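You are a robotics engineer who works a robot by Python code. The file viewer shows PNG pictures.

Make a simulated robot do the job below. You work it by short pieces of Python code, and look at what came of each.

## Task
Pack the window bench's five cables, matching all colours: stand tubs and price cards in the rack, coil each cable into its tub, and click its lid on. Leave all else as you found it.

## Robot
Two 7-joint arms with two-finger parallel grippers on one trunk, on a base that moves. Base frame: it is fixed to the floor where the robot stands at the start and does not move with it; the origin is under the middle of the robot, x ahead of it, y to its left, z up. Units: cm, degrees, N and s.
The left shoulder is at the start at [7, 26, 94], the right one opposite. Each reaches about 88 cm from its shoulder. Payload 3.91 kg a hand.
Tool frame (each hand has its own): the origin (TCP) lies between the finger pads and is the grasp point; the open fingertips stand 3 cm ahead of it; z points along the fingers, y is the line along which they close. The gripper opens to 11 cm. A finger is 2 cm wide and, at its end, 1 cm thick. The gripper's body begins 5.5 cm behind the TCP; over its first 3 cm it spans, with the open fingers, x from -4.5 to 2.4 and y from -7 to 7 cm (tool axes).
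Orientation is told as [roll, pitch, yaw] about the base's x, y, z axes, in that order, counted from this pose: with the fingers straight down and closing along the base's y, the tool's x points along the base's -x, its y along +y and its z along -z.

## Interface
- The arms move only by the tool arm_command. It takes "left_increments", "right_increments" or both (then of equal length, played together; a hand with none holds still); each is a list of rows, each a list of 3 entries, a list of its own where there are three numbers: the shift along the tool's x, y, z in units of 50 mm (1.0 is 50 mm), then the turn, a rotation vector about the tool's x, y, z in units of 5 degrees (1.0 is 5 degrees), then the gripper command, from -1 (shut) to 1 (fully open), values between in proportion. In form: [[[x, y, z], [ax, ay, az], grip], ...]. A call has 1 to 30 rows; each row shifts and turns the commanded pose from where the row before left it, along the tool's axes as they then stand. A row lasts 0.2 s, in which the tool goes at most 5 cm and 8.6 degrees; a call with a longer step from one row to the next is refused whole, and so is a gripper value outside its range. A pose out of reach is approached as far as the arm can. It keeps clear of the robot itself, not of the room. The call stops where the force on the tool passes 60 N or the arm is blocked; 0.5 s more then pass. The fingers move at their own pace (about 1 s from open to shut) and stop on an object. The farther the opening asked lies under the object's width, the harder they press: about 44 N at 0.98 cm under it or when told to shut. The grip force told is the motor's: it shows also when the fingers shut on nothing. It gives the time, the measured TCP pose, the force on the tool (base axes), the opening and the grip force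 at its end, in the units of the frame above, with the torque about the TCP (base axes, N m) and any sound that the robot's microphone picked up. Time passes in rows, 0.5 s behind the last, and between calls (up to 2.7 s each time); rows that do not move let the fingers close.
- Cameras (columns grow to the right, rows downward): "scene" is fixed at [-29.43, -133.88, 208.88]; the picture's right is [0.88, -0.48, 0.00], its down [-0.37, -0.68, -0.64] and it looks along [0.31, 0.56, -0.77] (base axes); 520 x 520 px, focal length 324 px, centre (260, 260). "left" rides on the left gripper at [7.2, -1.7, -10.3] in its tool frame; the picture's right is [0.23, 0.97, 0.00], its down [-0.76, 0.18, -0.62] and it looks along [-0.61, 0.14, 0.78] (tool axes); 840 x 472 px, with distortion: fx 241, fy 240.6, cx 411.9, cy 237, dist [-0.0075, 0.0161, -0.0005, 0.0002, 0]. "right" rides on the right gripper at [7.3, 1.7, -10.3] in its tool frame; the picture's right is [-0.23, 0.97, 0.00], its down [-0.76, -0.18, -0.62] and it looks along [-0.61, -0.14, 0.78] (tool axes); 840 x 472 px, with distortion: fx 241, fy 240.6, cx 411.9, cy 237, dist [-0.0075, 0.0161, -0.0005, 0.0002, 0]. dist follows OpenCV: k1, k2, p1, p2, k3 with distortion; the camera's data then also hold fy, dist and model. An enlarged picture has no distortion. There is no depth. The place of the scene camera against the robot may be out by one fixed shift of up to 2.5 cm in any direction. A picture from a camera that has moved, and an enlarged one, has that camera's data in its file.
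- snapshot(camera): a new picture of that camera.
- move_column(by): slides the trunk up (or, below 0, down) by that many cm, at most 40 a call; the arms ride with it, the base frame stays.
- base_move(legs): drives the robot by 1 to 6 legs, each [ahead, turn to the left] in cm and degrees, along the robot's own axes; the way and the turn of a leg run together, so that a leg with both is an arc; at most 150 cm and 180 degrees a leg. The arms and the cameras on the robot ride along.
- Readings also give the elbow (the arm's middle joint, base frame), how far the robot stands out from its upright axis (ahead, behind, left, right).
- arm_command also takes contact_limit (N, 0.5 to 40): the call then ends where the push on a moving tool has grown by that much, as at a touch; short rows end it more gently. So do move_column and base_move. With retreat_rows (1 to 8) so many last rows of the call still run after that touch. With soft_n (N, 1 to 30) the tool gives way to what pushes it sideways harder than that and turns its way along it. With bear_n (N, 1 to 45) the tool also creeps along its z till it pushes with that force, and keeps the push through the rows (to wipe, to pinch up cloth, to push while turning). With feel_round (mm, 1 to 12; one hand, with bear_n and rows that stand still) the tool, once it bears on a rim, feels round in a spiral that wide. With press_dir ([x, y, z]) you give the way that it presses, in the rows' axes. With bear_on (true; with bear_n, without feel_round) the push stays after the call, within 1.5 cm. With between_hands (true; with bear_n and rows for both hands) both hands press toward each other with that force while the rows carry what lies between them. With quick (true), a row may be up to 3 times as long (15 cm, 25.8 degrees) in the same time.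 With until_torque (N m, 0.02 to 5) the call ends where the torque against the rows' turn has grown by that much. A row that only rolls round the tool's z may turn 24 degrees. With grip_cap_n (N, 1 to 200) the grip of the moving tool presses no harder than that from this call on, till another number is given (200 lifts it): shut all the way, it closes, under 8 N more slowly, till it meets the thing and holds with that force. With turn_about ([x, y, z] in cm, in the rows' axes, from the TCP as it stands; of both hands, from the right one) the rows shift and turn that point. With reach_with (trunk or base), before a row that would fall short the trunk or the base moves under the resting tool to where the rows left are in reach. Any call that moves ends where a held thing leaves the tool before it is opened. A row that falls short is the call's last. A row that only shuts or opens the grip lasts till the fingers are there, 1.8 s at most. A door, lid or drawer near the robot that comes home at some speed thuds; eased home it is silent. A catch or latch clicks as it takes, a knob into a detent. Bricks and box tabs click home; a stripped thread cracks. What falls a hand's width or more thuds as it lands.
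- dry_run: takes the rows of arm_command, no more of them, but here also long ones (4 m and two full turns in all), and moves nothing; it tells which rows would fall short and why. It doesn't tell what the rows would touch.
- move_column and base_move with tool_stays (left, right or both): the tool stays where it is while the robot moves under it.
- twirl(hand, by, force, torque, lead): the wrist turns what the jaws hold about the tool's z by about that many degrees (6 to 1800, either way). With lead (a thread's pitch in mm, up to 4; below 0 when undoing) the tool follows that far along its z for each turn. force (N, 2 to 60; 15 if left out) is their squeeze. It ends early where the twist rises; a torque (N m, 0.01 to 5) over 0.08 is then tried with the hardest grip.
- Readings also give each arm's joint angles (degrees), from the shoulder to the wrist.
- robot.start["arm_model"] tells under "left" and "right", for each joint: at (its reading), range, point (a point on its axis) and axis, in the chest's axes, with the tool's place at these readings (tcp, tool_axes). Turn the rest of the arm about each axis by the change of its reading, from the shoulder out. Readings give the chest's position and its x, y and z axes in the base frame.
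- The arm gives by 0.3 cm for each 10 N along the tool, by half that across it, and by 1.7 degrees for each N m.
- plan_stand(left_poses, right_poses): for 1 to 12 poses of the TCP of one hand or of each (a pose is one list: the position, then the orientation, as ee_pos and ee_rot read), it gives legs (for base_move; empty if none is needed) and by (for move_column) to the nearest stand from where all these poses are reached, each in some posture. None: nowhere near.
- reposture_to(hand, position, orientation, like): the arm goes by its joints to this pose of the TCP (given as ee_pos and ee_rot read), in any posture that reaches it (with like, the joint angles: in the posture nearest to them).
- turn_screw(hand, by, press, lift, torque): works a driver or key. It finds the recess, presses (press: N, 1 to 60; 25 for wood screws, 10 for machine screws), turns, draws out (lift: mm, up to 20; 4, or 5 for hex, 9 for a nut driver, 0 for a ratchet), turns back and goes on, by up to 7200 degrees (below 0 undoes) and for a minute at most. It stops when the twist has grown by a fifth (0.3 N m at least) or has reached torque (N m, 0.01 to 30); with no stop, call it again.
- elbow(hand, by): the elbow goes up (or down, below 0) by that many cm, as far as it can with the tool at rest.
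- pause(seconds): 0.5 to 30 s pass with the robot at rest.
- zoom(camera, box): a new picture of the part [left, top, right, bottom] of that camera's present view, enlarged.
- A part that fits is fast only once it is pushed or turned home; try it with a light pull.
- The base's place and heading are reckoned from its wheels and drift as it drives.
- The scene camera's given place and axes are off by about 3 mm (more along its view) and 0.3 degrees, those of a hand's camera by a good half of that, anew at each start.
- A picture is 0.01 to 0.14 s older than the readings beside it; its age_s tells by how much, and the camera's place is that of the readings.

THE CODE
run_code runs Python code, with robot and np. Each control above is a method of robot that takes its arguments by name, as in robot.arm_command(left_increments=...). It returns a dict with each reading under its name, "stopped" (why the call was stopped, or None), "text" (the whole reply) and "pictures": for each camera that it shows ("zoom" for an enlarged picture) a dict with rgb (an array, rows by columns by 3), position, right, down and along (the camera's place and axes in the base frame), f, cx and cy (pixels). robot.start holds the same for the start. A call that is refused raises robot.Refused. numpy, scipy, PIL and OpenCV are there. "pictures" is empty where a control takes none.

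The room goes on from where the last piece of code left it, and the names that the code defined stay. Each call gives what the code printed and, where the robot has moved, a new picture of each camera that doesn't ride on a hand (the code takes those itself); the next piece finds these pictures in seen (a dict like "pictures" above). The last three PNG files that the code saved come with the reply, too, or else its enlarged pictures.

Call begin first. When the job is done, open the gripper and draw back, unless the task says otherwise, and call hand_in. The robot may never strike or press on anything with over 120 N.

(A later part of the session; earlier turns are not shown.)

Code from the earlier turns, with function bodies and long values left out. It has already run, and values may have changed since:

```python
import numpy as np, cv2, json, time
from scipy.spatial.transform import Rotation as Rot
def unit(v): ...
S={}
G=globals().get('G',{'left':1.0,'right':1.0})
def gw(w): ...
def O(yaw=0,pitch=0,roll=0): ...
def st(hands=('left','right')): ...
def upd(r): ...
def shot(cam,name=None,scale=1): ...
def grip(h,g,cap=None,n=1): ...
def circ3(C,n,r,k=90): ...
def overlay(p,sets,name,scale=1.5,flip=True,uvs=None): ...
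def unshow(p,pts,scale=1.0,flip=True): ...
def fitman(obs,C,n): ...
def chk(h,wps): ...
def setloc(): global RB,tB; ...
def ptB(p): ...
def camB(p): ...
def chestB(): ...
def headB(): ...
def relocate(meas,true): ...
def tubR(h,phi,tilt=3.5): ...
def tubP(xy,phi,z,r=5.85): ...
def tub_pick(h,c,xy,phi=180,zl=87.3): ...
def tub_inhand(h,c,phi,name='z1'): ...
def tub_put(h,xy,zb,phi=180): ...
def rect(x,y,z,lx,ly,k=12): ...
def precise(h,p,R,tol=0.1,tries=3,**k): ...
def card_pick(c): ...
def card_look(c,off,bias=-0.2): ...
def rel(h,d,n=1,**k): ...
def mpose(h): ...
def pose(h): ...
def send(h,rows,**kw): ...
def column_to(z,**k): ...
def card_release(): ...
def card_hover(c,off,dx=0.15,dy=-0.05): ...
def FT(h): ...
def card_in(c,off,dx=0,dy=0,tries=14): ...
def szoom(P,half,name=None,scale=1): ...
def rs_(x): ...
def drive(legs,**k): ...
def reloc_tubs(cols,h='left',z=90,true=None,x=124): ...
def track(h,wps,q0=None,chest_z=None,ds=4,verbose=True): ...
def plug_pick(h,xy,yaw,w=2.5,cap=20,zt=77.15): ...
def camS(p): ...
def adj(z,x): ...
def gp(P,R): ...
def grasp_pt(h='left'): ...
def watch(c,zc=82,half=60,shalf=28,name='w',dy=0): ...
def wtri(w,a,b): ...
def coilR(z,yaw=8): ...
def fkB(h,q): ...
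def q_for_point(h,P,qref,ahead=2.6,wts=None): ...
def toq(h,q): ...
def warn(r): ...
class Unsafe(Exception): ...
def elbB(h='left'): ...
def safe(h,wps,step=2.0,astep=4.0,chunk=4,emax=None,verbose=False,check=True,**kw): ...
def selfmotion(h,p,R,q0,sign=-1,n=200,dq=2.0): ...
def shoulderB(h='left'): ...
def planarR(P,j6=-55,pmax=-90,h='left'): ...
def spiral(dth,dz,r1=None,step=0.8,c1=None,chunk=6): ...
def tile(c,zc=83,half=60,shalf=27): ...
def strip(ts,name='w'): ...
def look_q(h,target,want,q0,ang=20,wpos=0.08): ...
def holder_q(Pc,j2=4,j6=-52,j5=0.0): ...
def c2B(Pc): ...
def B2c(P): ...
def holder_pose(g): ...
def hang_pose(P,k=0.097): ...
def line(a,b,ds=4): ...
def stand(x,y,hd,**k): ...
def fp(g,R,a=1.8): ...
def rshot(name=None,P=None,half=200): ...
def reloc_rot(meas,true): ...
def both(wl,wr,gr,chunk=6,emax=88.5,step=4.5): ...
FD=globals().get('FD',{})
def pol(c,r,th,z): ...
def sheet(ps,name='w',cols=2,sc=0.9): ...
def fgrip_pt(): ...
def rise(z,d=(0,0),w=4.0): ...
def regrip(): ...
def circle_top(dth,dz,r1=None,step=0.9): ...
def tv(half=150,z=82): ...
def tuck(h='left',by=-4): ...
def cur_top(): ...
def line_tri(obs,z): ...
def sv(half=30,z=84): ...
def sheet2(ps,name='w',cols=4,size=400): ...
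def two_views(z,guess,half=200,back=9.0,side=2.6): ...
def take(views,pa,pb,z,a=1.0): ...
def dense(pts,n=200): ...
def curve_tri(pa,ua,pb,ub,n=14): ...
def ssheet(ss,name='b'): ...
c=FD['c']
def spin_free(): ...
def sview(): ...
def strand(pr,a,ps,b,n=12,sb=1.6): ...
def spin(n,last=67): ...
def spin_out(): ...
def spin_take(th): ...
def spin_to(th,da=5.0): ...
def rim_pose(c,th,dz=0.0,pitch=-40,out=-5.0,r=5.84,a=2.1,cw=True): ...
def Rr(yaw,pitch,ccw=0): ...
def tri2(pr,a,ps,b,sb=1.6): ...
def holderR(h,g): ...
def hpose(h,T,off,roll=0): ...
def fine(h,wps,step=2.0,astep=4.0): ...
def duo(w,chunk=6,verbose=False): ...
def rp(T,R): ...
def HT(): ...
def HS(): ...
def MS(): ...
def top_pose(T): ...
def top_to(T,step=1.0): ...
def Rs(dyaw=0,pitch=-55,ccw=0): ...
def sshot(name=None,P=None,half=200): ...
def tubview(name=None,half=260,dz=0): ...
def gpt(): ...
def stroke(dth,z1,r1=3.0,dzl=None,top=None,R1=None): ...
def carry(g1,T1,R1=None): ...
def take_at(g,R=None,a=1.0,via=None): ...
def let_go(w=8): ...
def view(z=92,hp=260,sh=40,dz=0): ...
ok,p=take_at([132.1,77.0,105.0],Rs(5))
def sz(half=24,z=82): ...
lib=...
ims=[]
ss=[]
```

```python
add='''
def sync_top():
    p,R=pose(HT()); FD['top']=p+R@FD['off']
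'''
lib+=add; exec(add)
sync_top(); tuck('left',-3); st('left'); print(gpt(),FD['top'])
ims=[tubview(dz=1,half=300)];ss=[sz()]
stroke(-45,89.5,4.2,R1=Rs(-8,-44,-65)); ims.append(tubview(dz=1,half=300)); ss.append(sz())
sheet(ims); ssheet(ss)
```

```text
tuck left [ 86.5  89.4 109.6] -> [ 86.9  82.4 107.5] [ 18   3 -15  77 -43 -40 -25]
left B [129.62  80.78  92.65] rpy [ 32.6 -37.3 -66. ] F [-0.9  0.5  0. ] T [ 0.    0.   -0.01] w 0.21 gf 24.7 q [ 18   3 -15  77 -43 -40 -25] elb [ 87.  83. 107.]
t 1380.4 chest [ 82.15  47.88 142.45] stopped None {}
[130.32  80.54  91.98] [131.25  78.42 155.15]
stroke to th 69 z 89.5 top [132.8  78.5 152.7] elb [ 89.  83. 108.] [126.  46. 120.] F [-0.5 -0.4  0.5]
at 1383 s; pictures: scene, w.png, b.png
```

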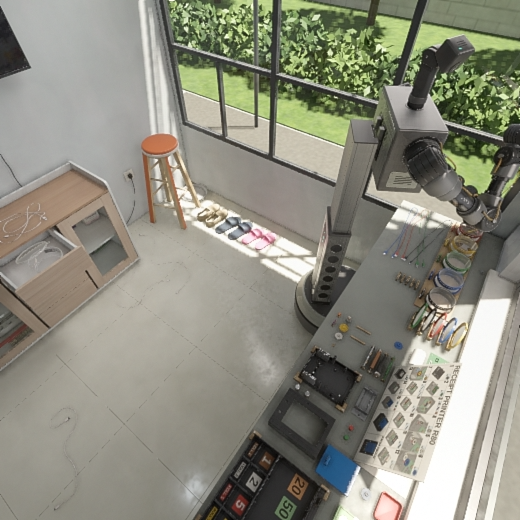

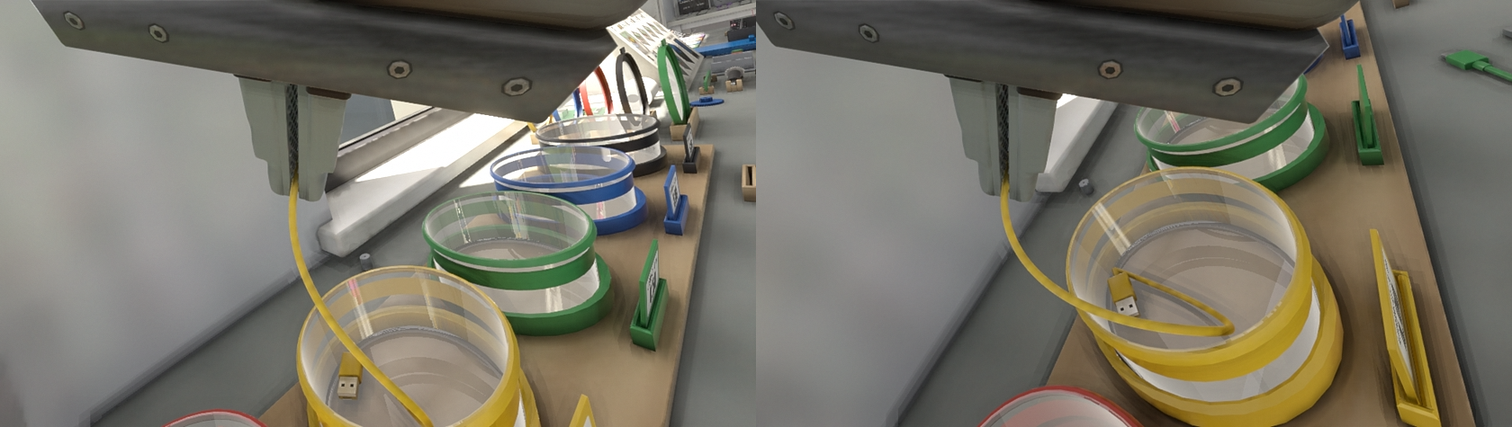

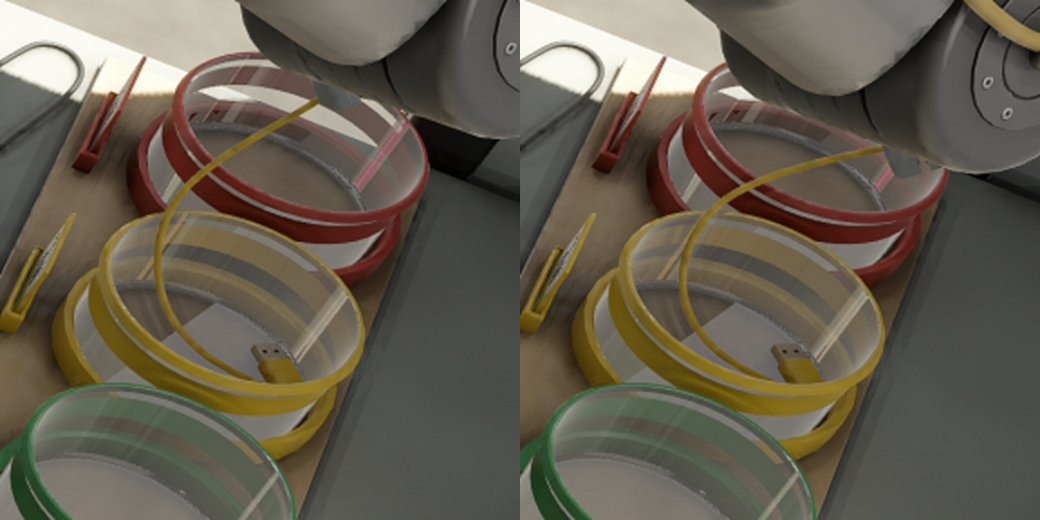

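```python
ims=[];ss=[]
stroke(-50,84.5,3.8,R1=Rr(0,-25,-72),dzl=6.5); ims.append(tubview(dz=-1,half=300)); ss.append(sz())
stroke(-45,80.0,3.6,R1=Rr(5,-12,-118),dzl=5.5); ims.append(tubview(dz=-1,half=300)); ss.append(sz())
sheet(ims); ssheet(ss); st('left')
```

```text
stroke to th 19 z 84.5 top [134.   77.3 146.2] elb [ 98.  80. 113.] [125.  43. 116.] F [ 0.1 -0.3  0.2]
Traceback (most recent call last):
  File "code195", line 3, in <module>
    stroke(-45,80.0,3.6,R1=Rr(5,-12,-118),dzl=5.5); ims.append(tubview(dz=-1,half=300)); ss.append(sz())
    ~~~~~~^^^^^^^^^^^^^^^^^^^^^^^^^^^^^^^^^^^^^^^^
Short: left hand would fall short: row 8 (row 8: the arm would meet the robot's body; short by 0.4 cm and 4.0 degrees; the last pose is in reach with the trunk moved by -10.0 cm; with reach_with the robot looks for a place from which the rows are in reach)
at 1385 s; pictures: scene, 2185_zoom.png, 2186_zoom.png
```

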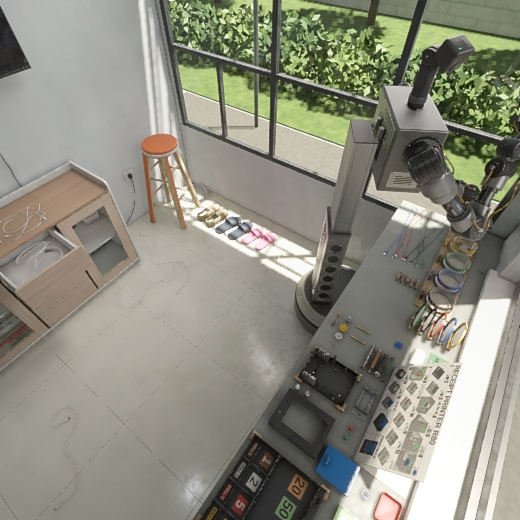

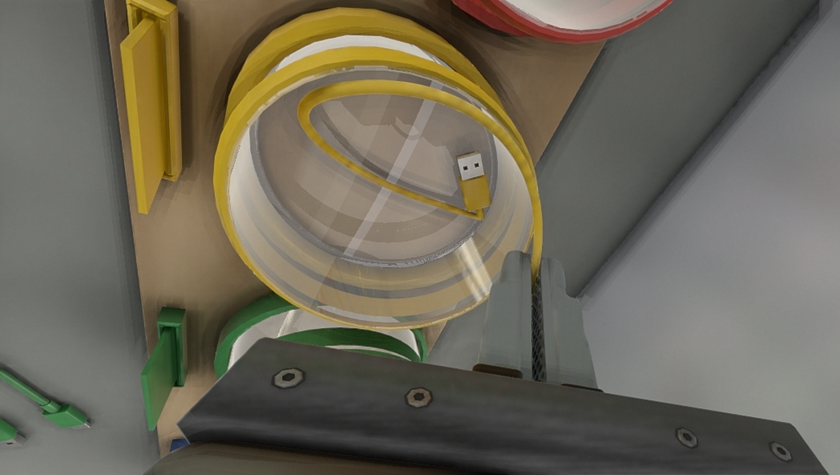

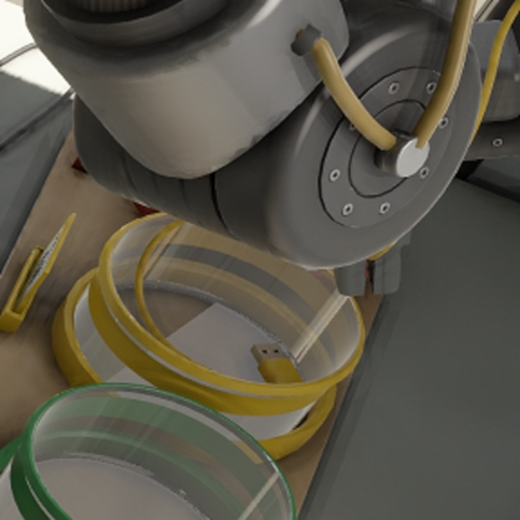

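```python
r=column_to(133.5,tool_stays='both'); warn(r); st(); sync_top(); print(FD['top'],gpt())
ims=[];ss=[]
stroke(-45,80.0,3.6,R1=Rr(5,-12,-118),dzl=5.5); ims.append(tubview(dz=-1,half=300)); ss.append(sz())
sheet(ims); ssheet(ss); st('left')
```

```text
left B [135.18  78.01  85.31] rpy [ 24.   -7.7 -73.6] F [0.  0.1 0.1] T [-0.04  0.02  0.01] w 0.21 gf 24.5 q [ 32  -6 -28  65 -28 -68 -44] elb [ 97.  81. 103.]
right B [132.17  76.81 146.5 ] rpy [106.9  24.  -22.2] F [-0.6  0.4  0. ] T [-0.   -0.01  0.02] w 1.12 gf 16.1 q [ 57   2 -31 122 -11 -63 154] elb [130.  47. 115.]
t 1387.4 chest [ 82.03  47.98 133.66] stopped None {}
[134.11  77.28 146.1 ] [135.61  78.    84.4 ]
stroke to th 337 z 80.0 top [133.9  75.8 140.6] elb [103.  80. 109.] [126.  43. 108.] F [ 0.4  0.2 -0.3]
left B [135.15  75.2   81.04] rpy [  10.6    5.6 -112.4] F [ 0.4  0.2 -0.3] T [-0.04  0.02  0.  ] w 0.27 gf 12.5 q [ 44 -11 -40  38 -39 -63 -67] elb [103.  81. 109.]
t 1392.0 chest [ 82.11  48.01 133.42] stopped None {}
at 1392 s; pictures: scene, w.png, b.png
```

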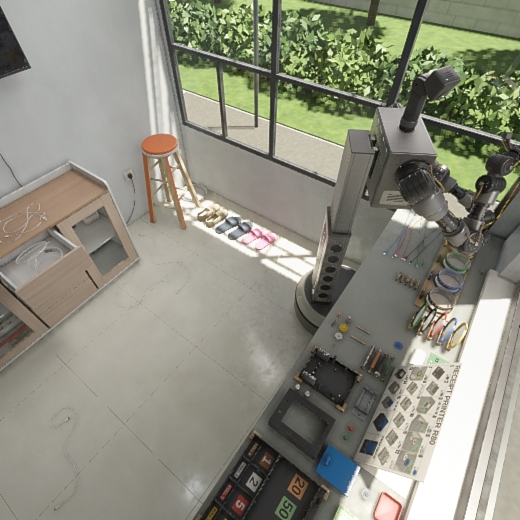

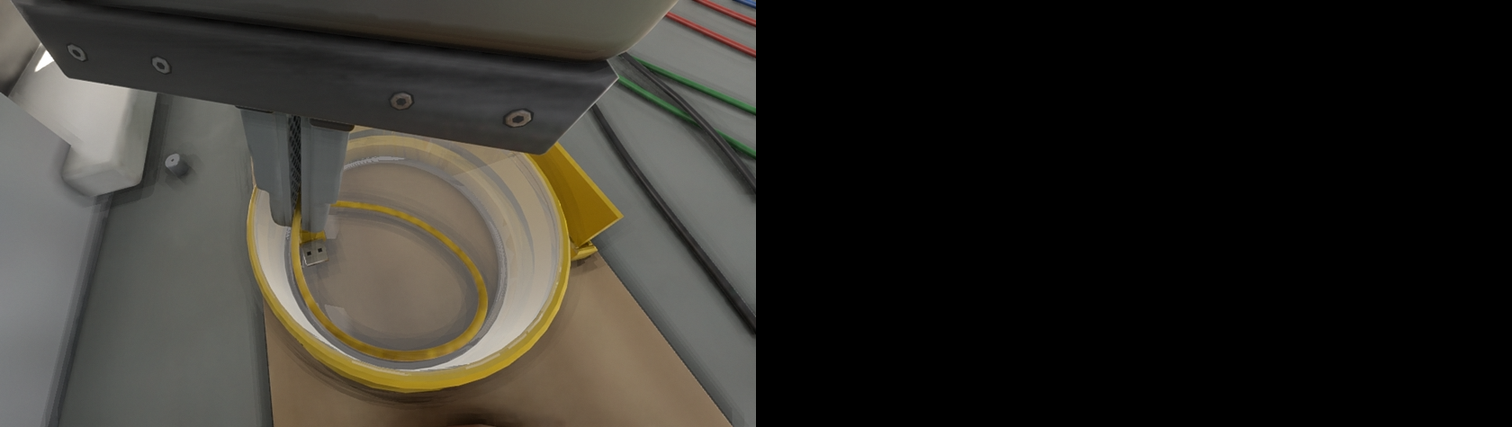

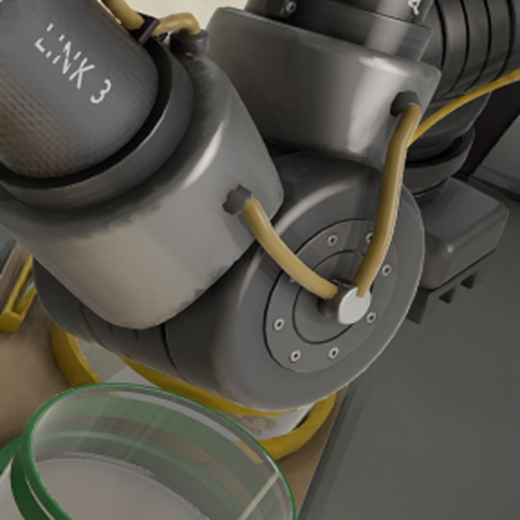

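```python
add='''
def let_go2():
    h=HS(); c=FD['c']; grip(h,gw(1.5),n=2); p,R=pose(h); d=unit(np.r_[-R[:2,0],0]); g=gpt(); inw=unit(np.r_[c-g[:2],0]); ims=[tubview(dz=-1,half=300)]
    safe(h,[(p-1.0*d+[0,0,3.2],R,gw(1.7)),(p-3.5*d+[0,0,5.5],R,gw(4.5))],step=1.0,chunk=8,emax=88.5); ims.append(tubview(dz=-1,half=300))
    return ims,d
'''
lib+=add; exec(add)
ims,d=let_go2(); p,R=pose('left')
safe('left',[(p-3*d+[-2,0,2],Rr(0,-25,-90),gw(7))],step=1.5,astep=5,emax=88.5); ims.append(tubview(dz=1,half=320))
sheet(ims); st('left')
```

```text
left B [135.62  81.23  88.48] rpy [ 24.9  -0.  -90. ] F [-0.  -1.  -0.1] T [-0.01 -0.    0.04] w 6.97 gf 0.1 q [ 36  -4 -25  65 -43 -70 -50] elb [ 98.  84. 105.]
t 1398.1 chest [ 82.12  47.99 133.4 ] stopped None {}
at 1398 s; pictures: scene, w.png
```

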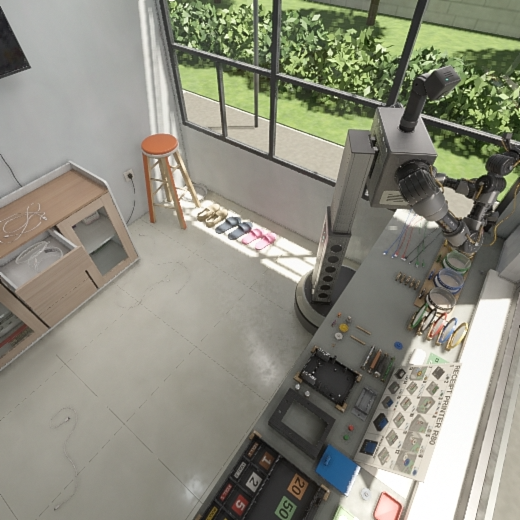

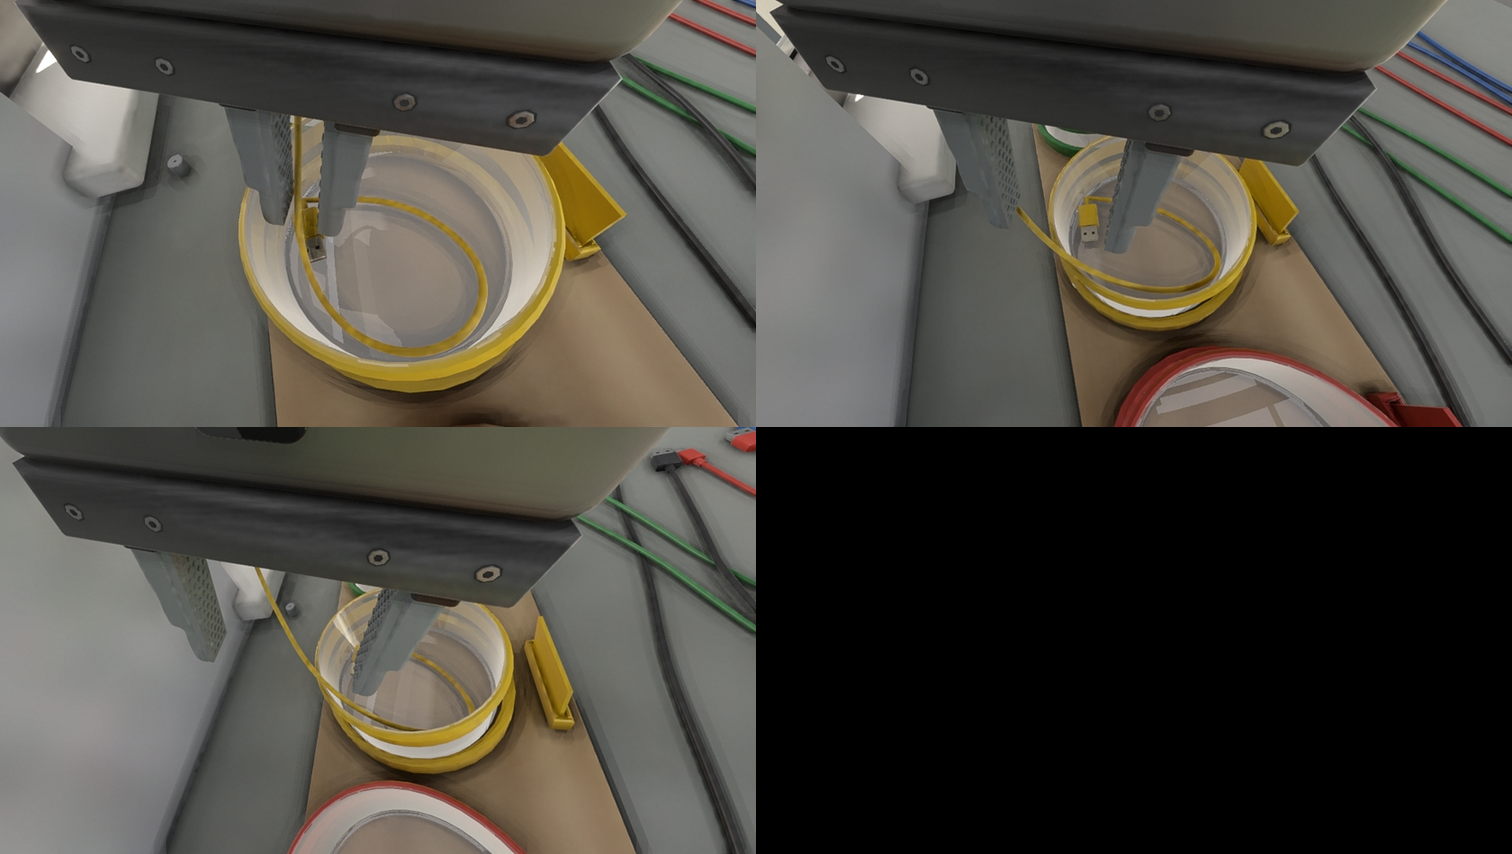

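```python
safe('left',[([134,83,92],Rr(0,-30,-75),gw(4)),([124,81,95],Rr(0,-42,-30),gw(4))],step=2,astep=5,chunk=5,emax=88.5,verbose=True)
pr,ps=view(z=94,hp=280,sh=45)
pr2=shot('right','b',1.2); st()
```

```text
[133.   82.8  92.3] q [ 28  -6 -13  82 -45 -76 -40] elb [ 95.  80. 102.]
    [128.   81.8  93.7] q [ 17  -9  -5  98 -49 -78 -22] elb [90. 76. 99.]
    [124.  81.  95.] q [ 11  -7  -3 109 -56 -76   1] elb [86. 75. 97.]
Traceback (most recent call last):
  File "code198", line 2, in <module>
    pr,ps=view(z=94,hp=280,sh=45)
          ~~~~^^^^^^^^^^^^^^^^^^^
Unsafe: elbow at [79.9 89.9 99.4] q [17.0, 21.4, -52.7, 122.9, -4.2, -78.5, 28.8]
at 1405 s; pictures: scene
```

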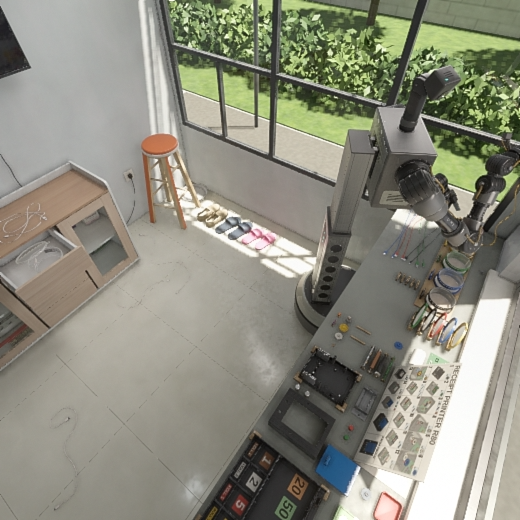

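```python
tuck('left',-2)
for z in (136.5,139.5,142.5):
    r=column_to(z,tool_stays='both'); warn(r); print(elbB().round(1),np.round(S['left_joint angles']))
    if elbB()[1]>88: tuck('left',-3)
sync_top(); pr,ps=view(z=94,hp=280,sh=45); st()
```

```text
tuck left [79.9 89.9 99.4] -> [79.8 90.2 99.6] [ 17  21 -53 123  -4 -79  29]
[ 80.1  92.8 103.8] [ 21.  25. -63. 119.   5. -73.  30.]
  tuck left [ 80.1  92.8 103.8] -> [ 78.4  88.  101.5] [ 13  20 -54 119  14 -73  11]
[ 77.4  87.7 104. ] [ 11.  20. -56. 114.  15. -67.  10.]
[ 76.9  87.1 106.4] [ 10.  20. -56. 110.  16. -63.  10.]
left B [113.96  73.15  96.05] rpy [ -0.1 -45.1  14.2] F [ 0.6  0.  -0.1] T [ 0.02 -0.03 -0.02] w 8.01 gf 0.1 q [  6  14 -68 114  61 -61  -9] elb [ 76.  83. 105.]
right B [131.89  75.36 140.91] rpy [110.8  23.4 -21. ] F [ 0.4 -1.1 -0.6] T [ 0.   -0.02 -0.03] w 1.12 gf 15.8 q [ 32   5 -38 124  12 -40 129] elb [121.  40. 112.]
t 1413.1 chest [ 82.08  48.07 142.21] stopped None {}
at 1413 s; pictures: scene, a.png, c.png
```

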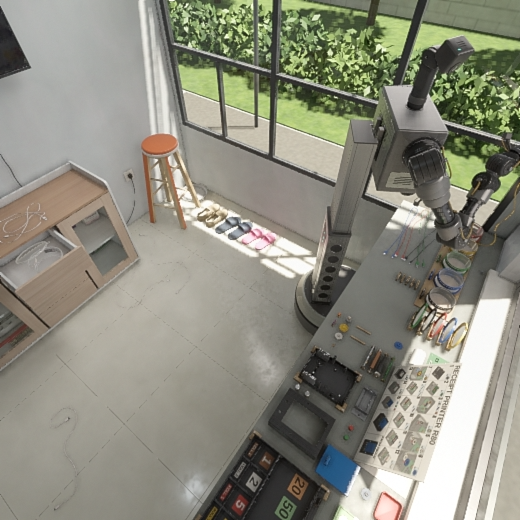

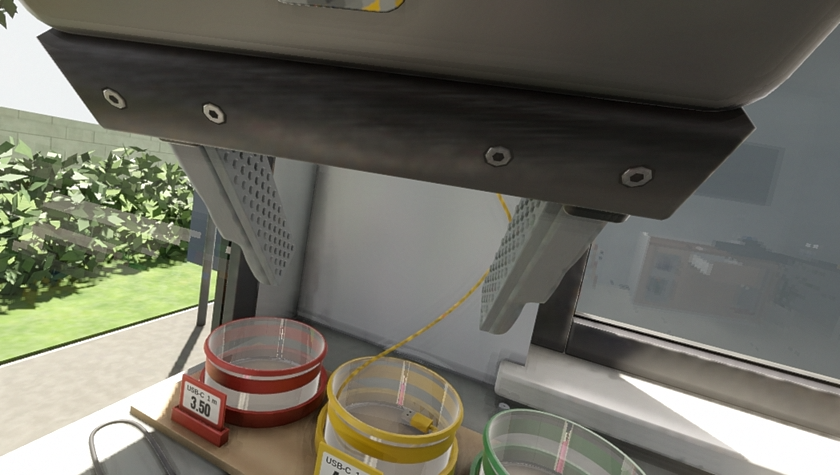

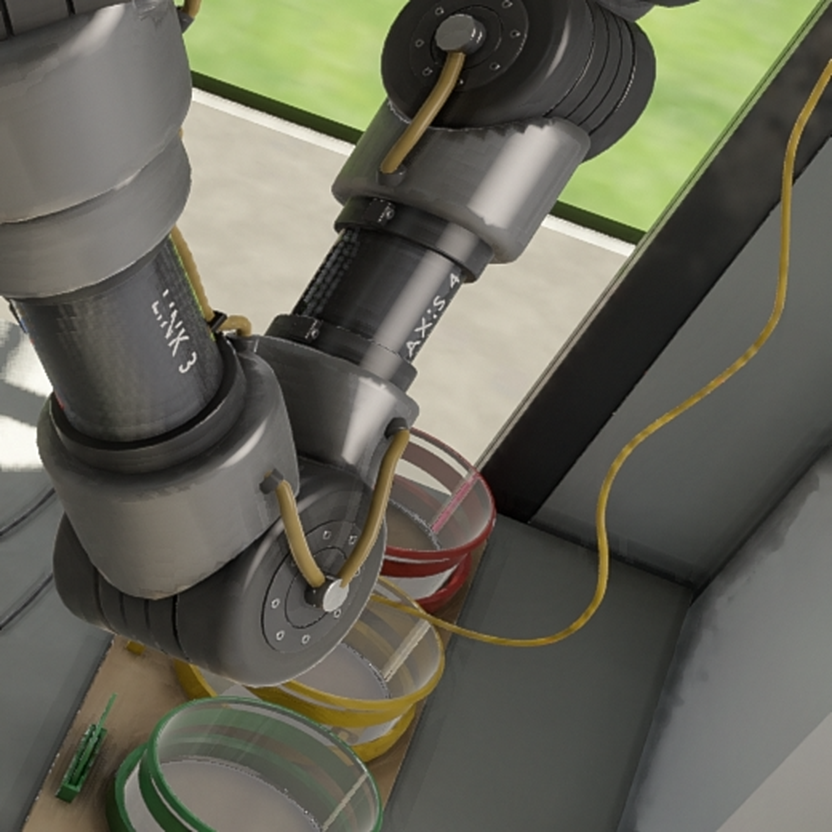

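```python
cv=strand(pr,[(342,388),(355,372),(385,354),(420,331),(455,305),(485,274),(508,235),(510,218),(499,195)],ps,[(375,597),(420,615),(470,635),(530,643),(580,622),(601,585),(601,520),(615,465),(660,420),(730,372),(775,320),(785,240),(793,150),(830,70)],n=12)
safe('left',[([120,74,106],O(5,-60),gw(10))],step=2,astep=4,chunk=4,emax=88.5,verbose=True)
pr3=sshot('a',[136,72,104],300)
```

```text
[[133.7  82.5  76.7   1.    0.    6.2  74.3]
 [134.9  81.6  78.6   0.    2.4   5.7  60.7]
 [136.8  80.2  79.7   0.    5.    6.   37.2]
 [138.7  78.7  80.9   0.    7.7   6.9  17.4]
 [140.   77.1  82.7   0.   10.4   7.9   3.4]
 [140.6  75.3  84.7   0.   13.2   8.6 351.5]
 [140.9  73.7  86.9   0.   15.9   9.3 341.8]
 [141.   72.3  89.2   0.   18.6   9.9 334.5]
 [140.8  71.2  91.6   0.1  21.3  10.2 328. ]
 [140.   70.4  94.1   0.   24.   10.1 322.1]
 [138.7  70.4  96.6   0.1  26.8   9.1 317. ]
 [137.8  71.7  98.5   0.1  29.3   7.5 319.4]]
    [118.   73.7 102.6] q [ 11  17 -68 119  50 -59  -3] elb [ 78.  85. 106.]
    [120.  74. 106.] q [ 15  18 -67 121  43 -59   3] elb [ 79.  87. 107.]
at 1415 s; pictures: scene, a.png
```

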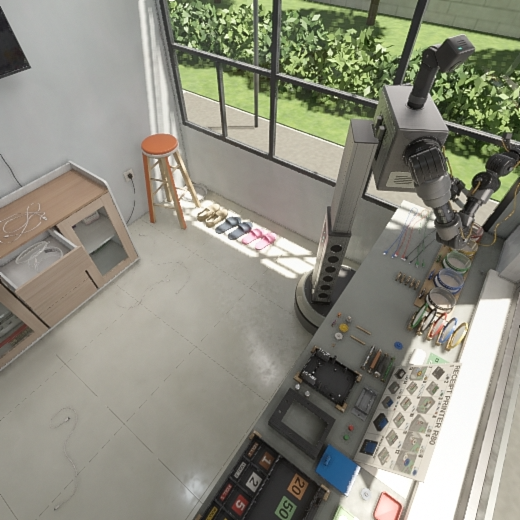

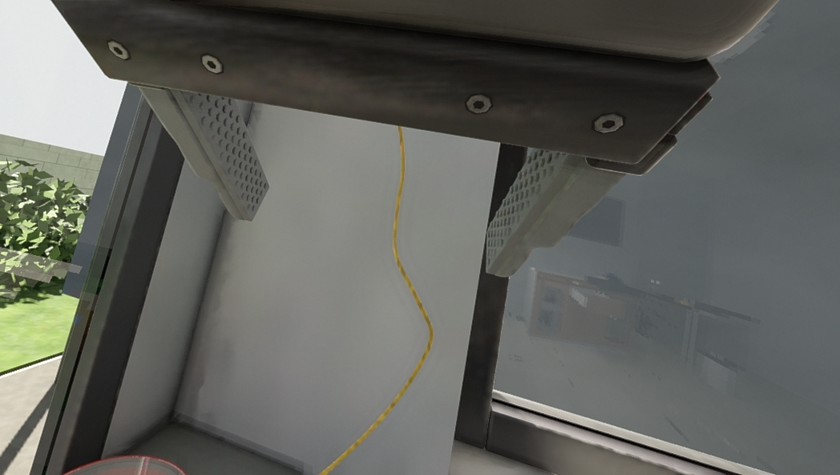

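```python
cv2_=strand(pr3,[(325,473),(365,437),(400,396),(423,360),(431,332),(420,303),(402,270),(395,245),(397,210),(402,170),(400,128)],ps,[(470,635),(530,643),(580,622),(601,585),(601,520),(615,465),(660,420),(730,372),(775,320),(785,240),(793,150),(830,70)],n=14)
```

```text
[[139.3  76.9  82.7   0.    0.    7.3   2.1]
 [140.1  75.4  84.3   0.1   2.3   8.1 351.3]
 [140.6  73.9  86.2   0.    4.8   9.  342.4]
 [140.9  72.6  88.3   0.    7.3   9.7 335.4]
 [140.9  71.4  90.7   0.   10.   10.2 329.3]
 [140.4  70.4  93.4   0.1  12.9  10.3 323.3]
 [138.9  70.2  96.3   0.1  16.2   9.4 317.1]
 [137.8  71.5  98.6   0.   19.    7.6 318.2]
 [137.9  73.1 100.3   0.1  21.4   6.8 329.2]
 [138.9  74.5 102.4   0.   24.1   7.2 343. ]
 [139.8  75.1 105.1   0.   27.    7.9 349. ]
 [139.8  75.2 107.9   0.   29.8   7.9 349.9]
 [138.7  75.4 110.6   0.1  32.7   6.7 350.1]
 [137.3  76.  113.1   0.   35.6   5.3 353. ]]
at 1415 s; pictures: none, as the robot has not moved
```

```python
tuck('left',-2)
ok,p=take_at([139.8,75.2,106.8],Rs(-2)); ims=[p]; ss=[]
if ok:
    stroke(-80,104.5,4.5,dzl=3,R1=Rs(2,-55,0)); ims.append(tubview(dz=6,half=380)); ss.append(sz(30,86))
    stroke(-90,98.5,4.5,R1=Rs(0,-50,-15)); ims.append(tubview(dz=3,half=380)); ss.append(sz(30,86))
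sheet(ims); ssheet(ss)
```

```text
tuck left [ 79.5  87.2 107. ] -> [ 76.7  81.9 105.4] [  6  13 -54 122  33 -58  -3]
w 0.15
stroke to th 270 z 104.5 top [132.1  74.6 137.5] elb [ 88.  83. 108.] [120.  39. 111.] F [-0.8 -0.6  0.4]
stroke to th 181 z 98.5 top [130.1  76.6 131.5] elb [ 84.  87. 108.] [118.  38. 109.] F [ 1.3 -0.7 -0.3]
at 1433 s; pictures: scene, w.png, b.png
```

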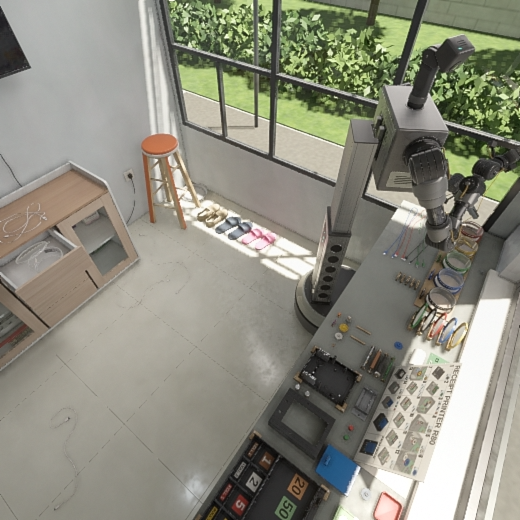

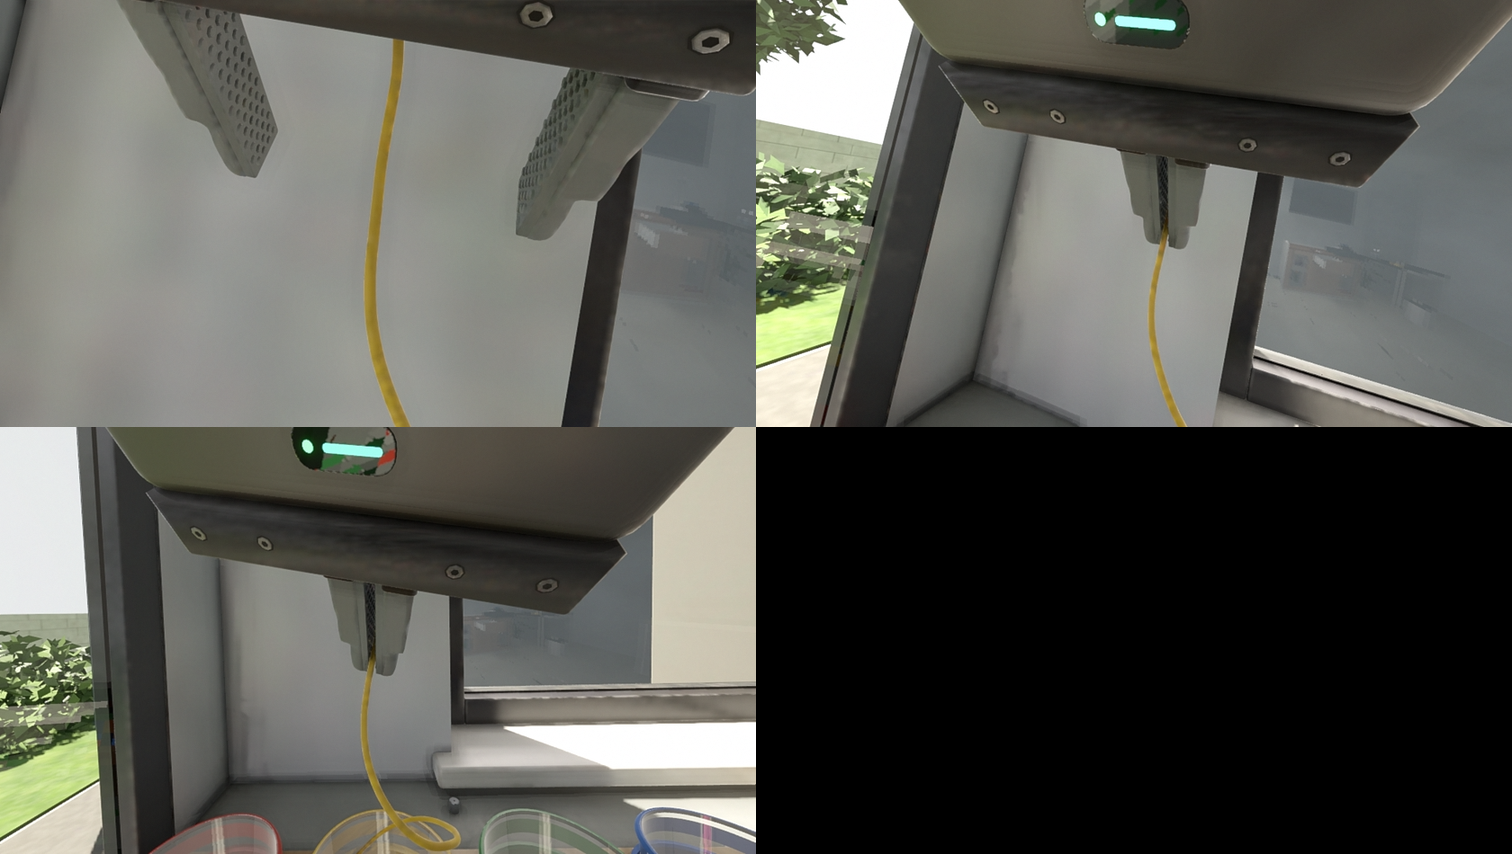

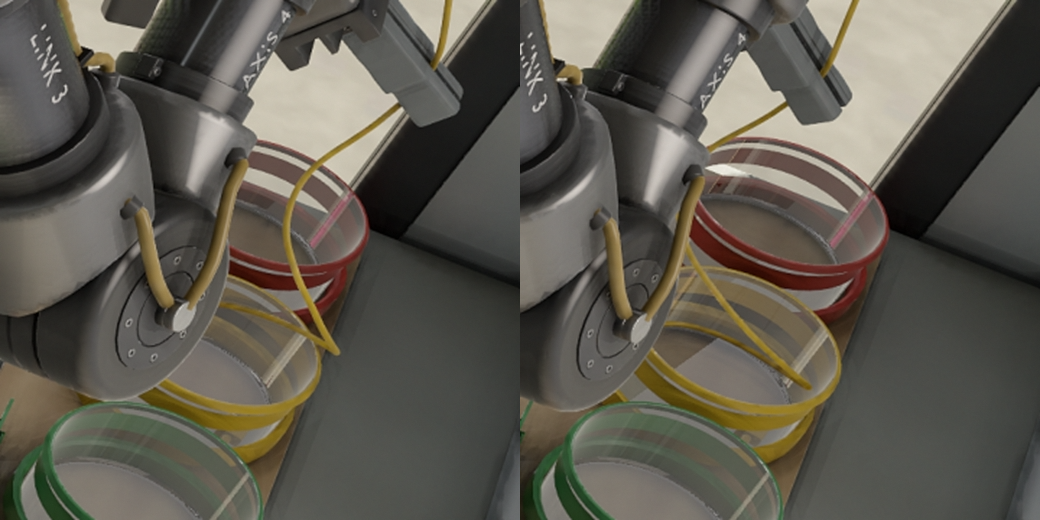

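```python
tuck('left',-2); ims=[];ss=[]
stroke(-55,94.5,4.6,R1=Rs(-3,-46,-40)); ims.append(tubview(dz=1,half=340)); ss.append(sz(26,84))
if elbB()[1]>85: tuck('left',-2)
stroke(-55,90.0,4.4,R1=Rs(-5,-42,-65)); ims.append(tubview(dz=1,half=320)); ss.append(sz(26,84))
sheet(ims); ssheet(ss)
```

```text
tuck left [ 83.6  87.2 107.9] -> [ 82.6  83.7 106.5] [ 14  10 -44 102  -2 -58   8]
Traceback (most recent call last):
  File "code203", line 2, in <module>
    stroke(-55,94.5,4.6,R1=Rs(-3,-46,-40)); ims.append(tubview(dz=1,half=340)); ss.append(sz(26,84))
    ~~~~~~^^^^^^^^^^^^^^^^^^^^^^^^^^^^^^^^
Unsafe: elbow [ 85.69  88.69 109.11]
at 1436 s; pictures: scene
```

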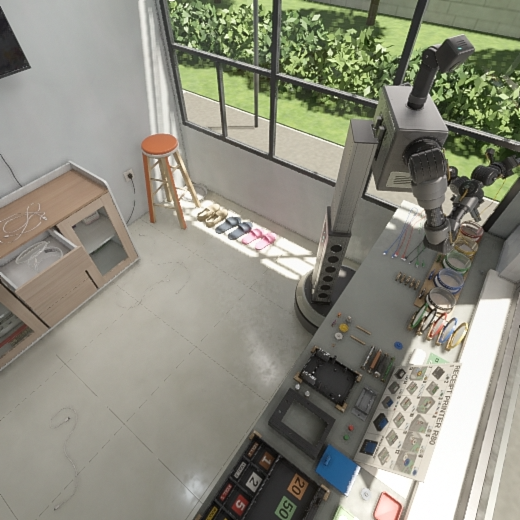

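```python
add='''
def autotuck():
    for i in range(2):
        if elbB()[1]>85.5: tuck('left',-2.5)
    if elbB()[1]>89.5: raise Unsafe('left elbow %s'%elbB())
    if elbB('right')[0]>133: tuck('right',-2.5)
def duo(w,chunk=4,verbose=False):
    n=max(len(v) for v in w.values()); W={}; chunk=min(chunk,4)
    for h,v in w.items():
        v=[pose(h)]+list(v); o=[]
        for s in np.linspace(0,len(v)-1,n+1)[1:]:
            i=min(int(s),len(v)-2); f=s-i; (p0,R0_),(p1,R1)=v[i],v[i+1]
            o.append((p0+(p1-p0)*f,R0_@Rot.from_rotvec(Rot.from_matrix(R0_.T@R1).as_rotvec()*f).as_matrix()))
        W[h]=o
    try:
        for i in range(0,n,chunk):
            both(W['left'][i:i+chunk],W['right'][i:i+chunk],G['right'],chunk=chunk,emax=99)
            if verbose: print('  L',np.round(S['left_joint angles']).astype(int),elbB().round(0),'R',np.round(S['right_joint angles']).astype(int),elbB('right').round(0))
            if elbB('right')[0]>137: raise Unsafe('right elbow %s'%elbB('right'))
            autotuck()
    except Exception:
        if 'HT' in FD: sync_top()
        raise
'''
lib+=add; exec(add)
sync_top(); autotuck(); print(gpt(),FD['top']); ims=[tubview(dz=1,half=340)];ss=[sz(26,84)]
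g=gpt(); th=np.degrees(np.arctan2(g[1]-c[1],g[0]-c[0]))
stroke(71-th,90.0,4.4,R1=Rs(-5,-42,-65)); ims.append(tubview(dz=1,half=320)); ss.append(sz(26,84))
sheet(ims); ssheet(ss)
```

```text
tuck left [ 85.7  88.7 109.1] -> [ 84.4  82.6 106.7] [ 15   6 -31  90 -17 -52 -18]
[129.64  80.31  94.47] [130.87  78.19 127.44]
  tuck left [ 89.9  85.8 109.5] -> [ 89.8  77.6 107.3] [ 18  -5 -19  72 -15 -49 -63]
stroke to th 71 z 90.0 top [132.7  78.5 123. ] elb [ 90.  78. 107.] [116.  35. 108.] F [-0.5 -0.2 -0.1]
at 1441 s; pictures: scene, w.png, b.png
```

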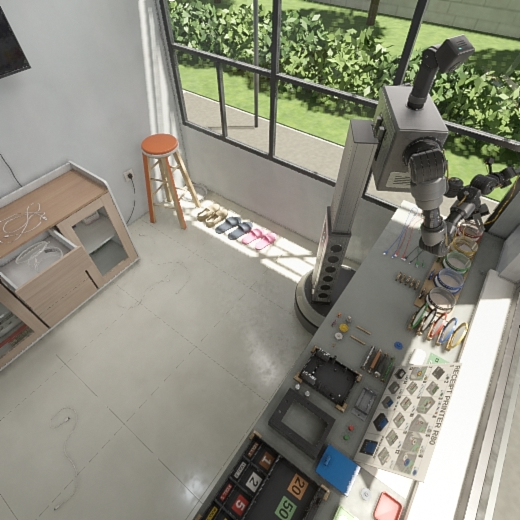

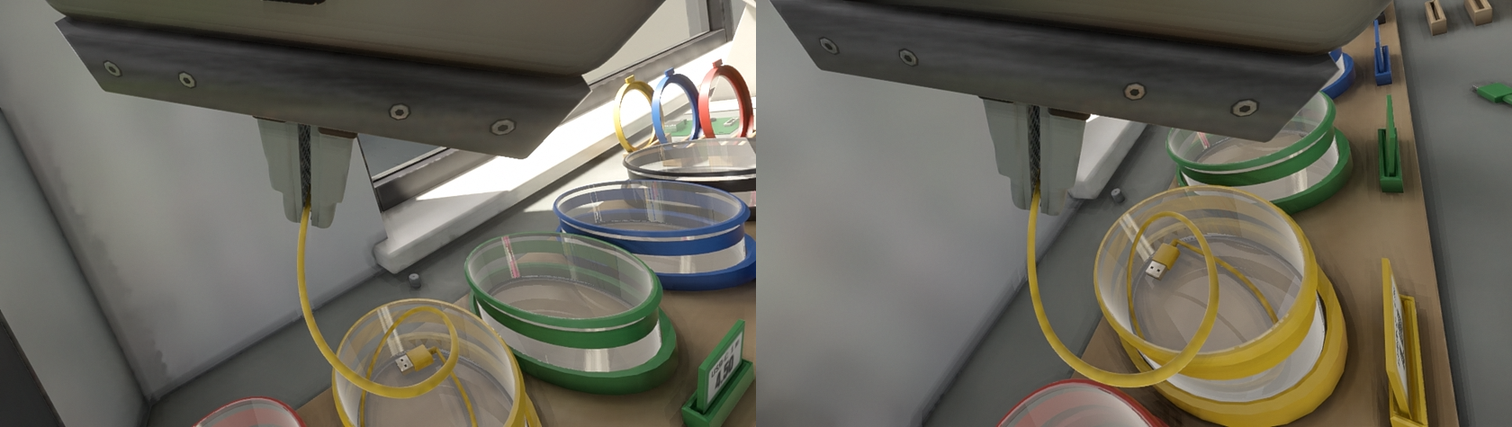

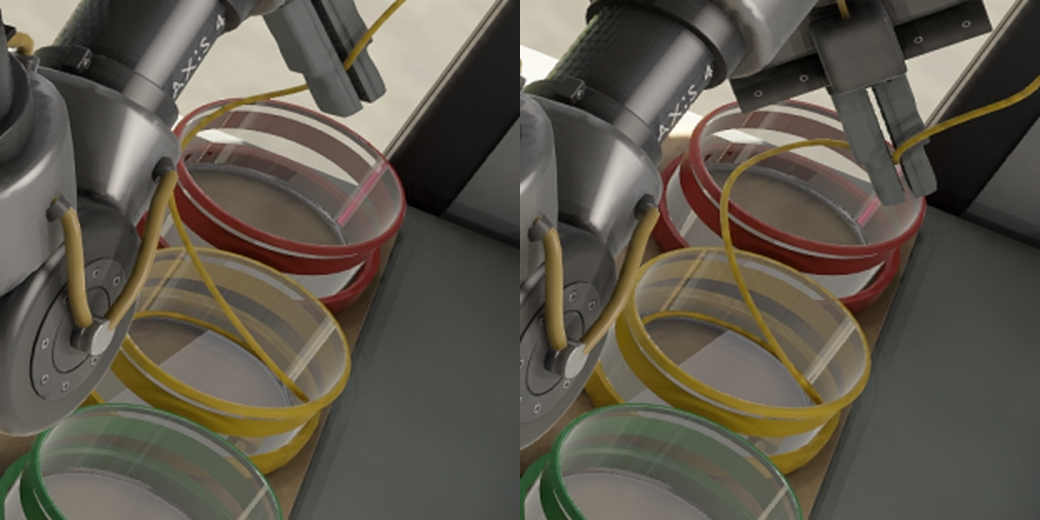

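```python
ims=[];ss=[]
stroke(-52,85.5,3.9,R1=Rr(0,-27,-75),dzl=5.5); ims.append(tubview(dz=-1,half=300)); ss.append(sz(24,82))
r=column_to(136,tool_stays='both'); warn(r); sync_top(); autotuck()
stroke(-40,83.0,3.8,R1=Rr(5,-20,-108),dzl=3); ims.append(tubview(dz=-1,half=300)); ss.append(sz(24,82))
sheet(ims); ssheet(ss); st()
```

```text
stroke to th 18 z 85.5 top [134.   77.2 117.5] elb [ 97.  77. 111.] [115.  33. 107.] F [-0.2 -0.1 -0.5]
stroke to th 339 z 83.0 top [133.9  75.9 114.7] elb [ 99.  78. 107.] [116.  33. 101.] F [-0.3 -0.6  0.3]
left B [135.26  75.19  83.96] rpy [  19.1    6.  -101.9] F [-0.3 -0.6  0.3] T [-0.02  0.01 -0.02] w 0.31 gf 13.4 q [ 34 -10 -35  54 -20 -66 -76] elb [ 99.  79. 107.]
right B [132.04  75.67 115.42] rpy [ 89.7  25.  -31.7] F [0.8 0.4 0.1] T [ 0.    0.01 -0.01] w 1.12 gf 16.0 q [ 19   9 -43 116  14 -37 127] elb [115.  33. 101.]
t 1448.5 chest [ 82.13  47.97 136.04] stopped None {}
at 1449 s; pictures: scene, w.png, b.png
```

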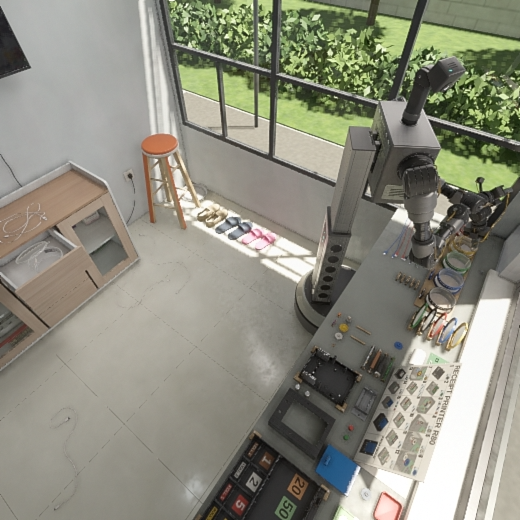

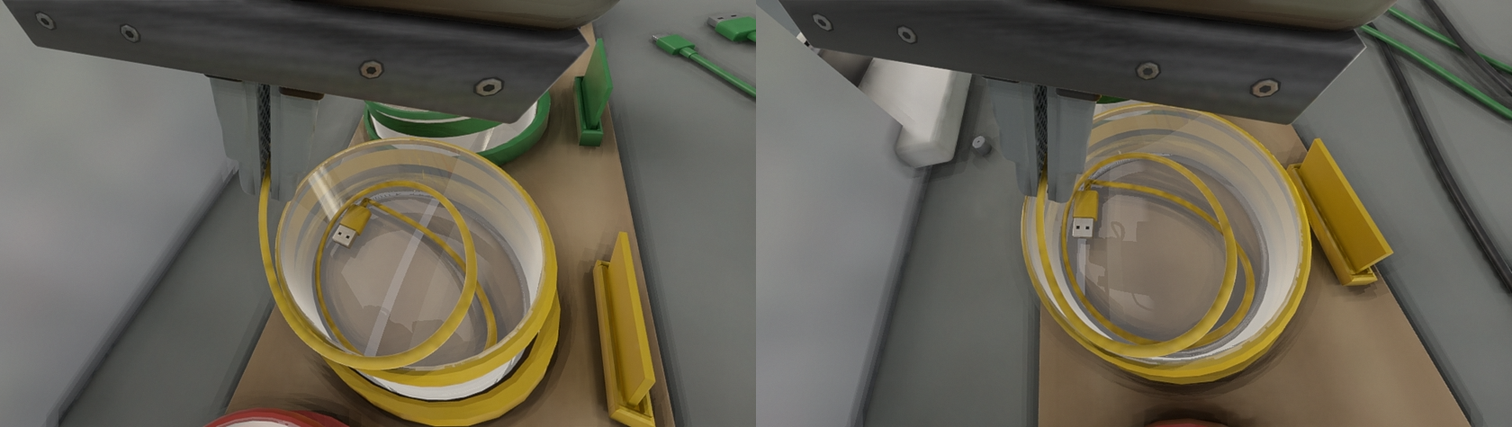

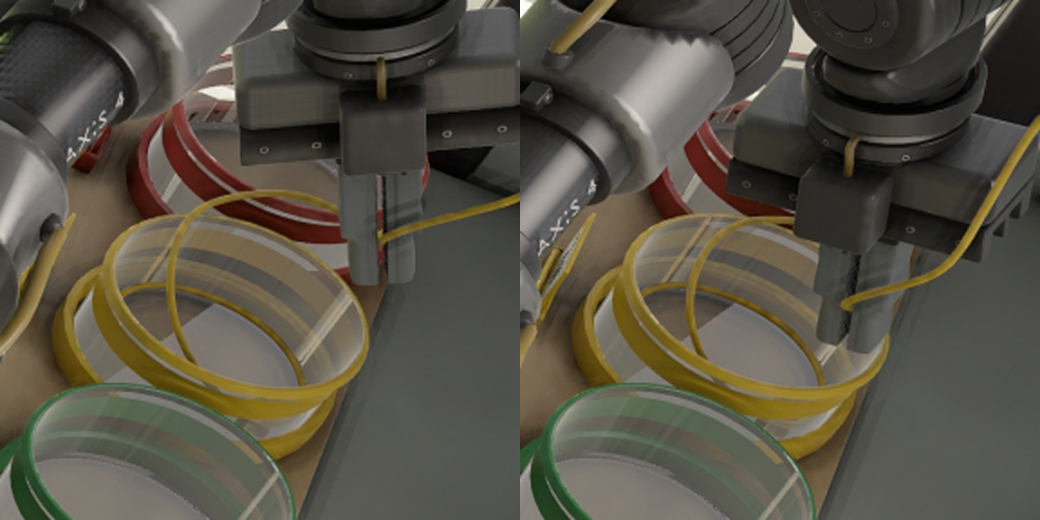

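```python
ims=[];ss=[]
stroke(-8,78.6,3.0,R1=Rr(5,-16,-115),dzl=4.0); ims.append(tubview(dz=-1,half=300)); ss.append(sz(24,82))
i2,d=let_go2(); ims+=i2; ss.append(sz(24,82))
sheet(ims); ssheet(ss); st()
```

```text
stroke to th 331 z 78.6 top [133.8  75.6 110.7] elb [100.  78. 108.] [114.  31. 100.] F [-0.5  0.5  0.1]
left B [135.57  78.44  85.02] rpy [  14.4    6.8 -109.2] F [ 0.2  0.7 -0.3] T [-0.02 -0.01 -0.01] w 4.5 gf 0.1 q [ 38  -9 -30  50 -28 -69 -82] elb [100.  81. 109.]
right B [131.91  75.39 111.43] rpy [ 89.8  25.  -31.7] F [ 0.5 -0.6  0.7] T [-0.02  0.01 -0.01] w 1.12 gf 15.3 q [ 15  10 -43 112  14 -30 126] elb [114.  32. 100.]
t 1455.4 chest [ 82.14  47.99 136.11] stopped None {}
at 1455 s; pictures: scene, w.png, b.png
```

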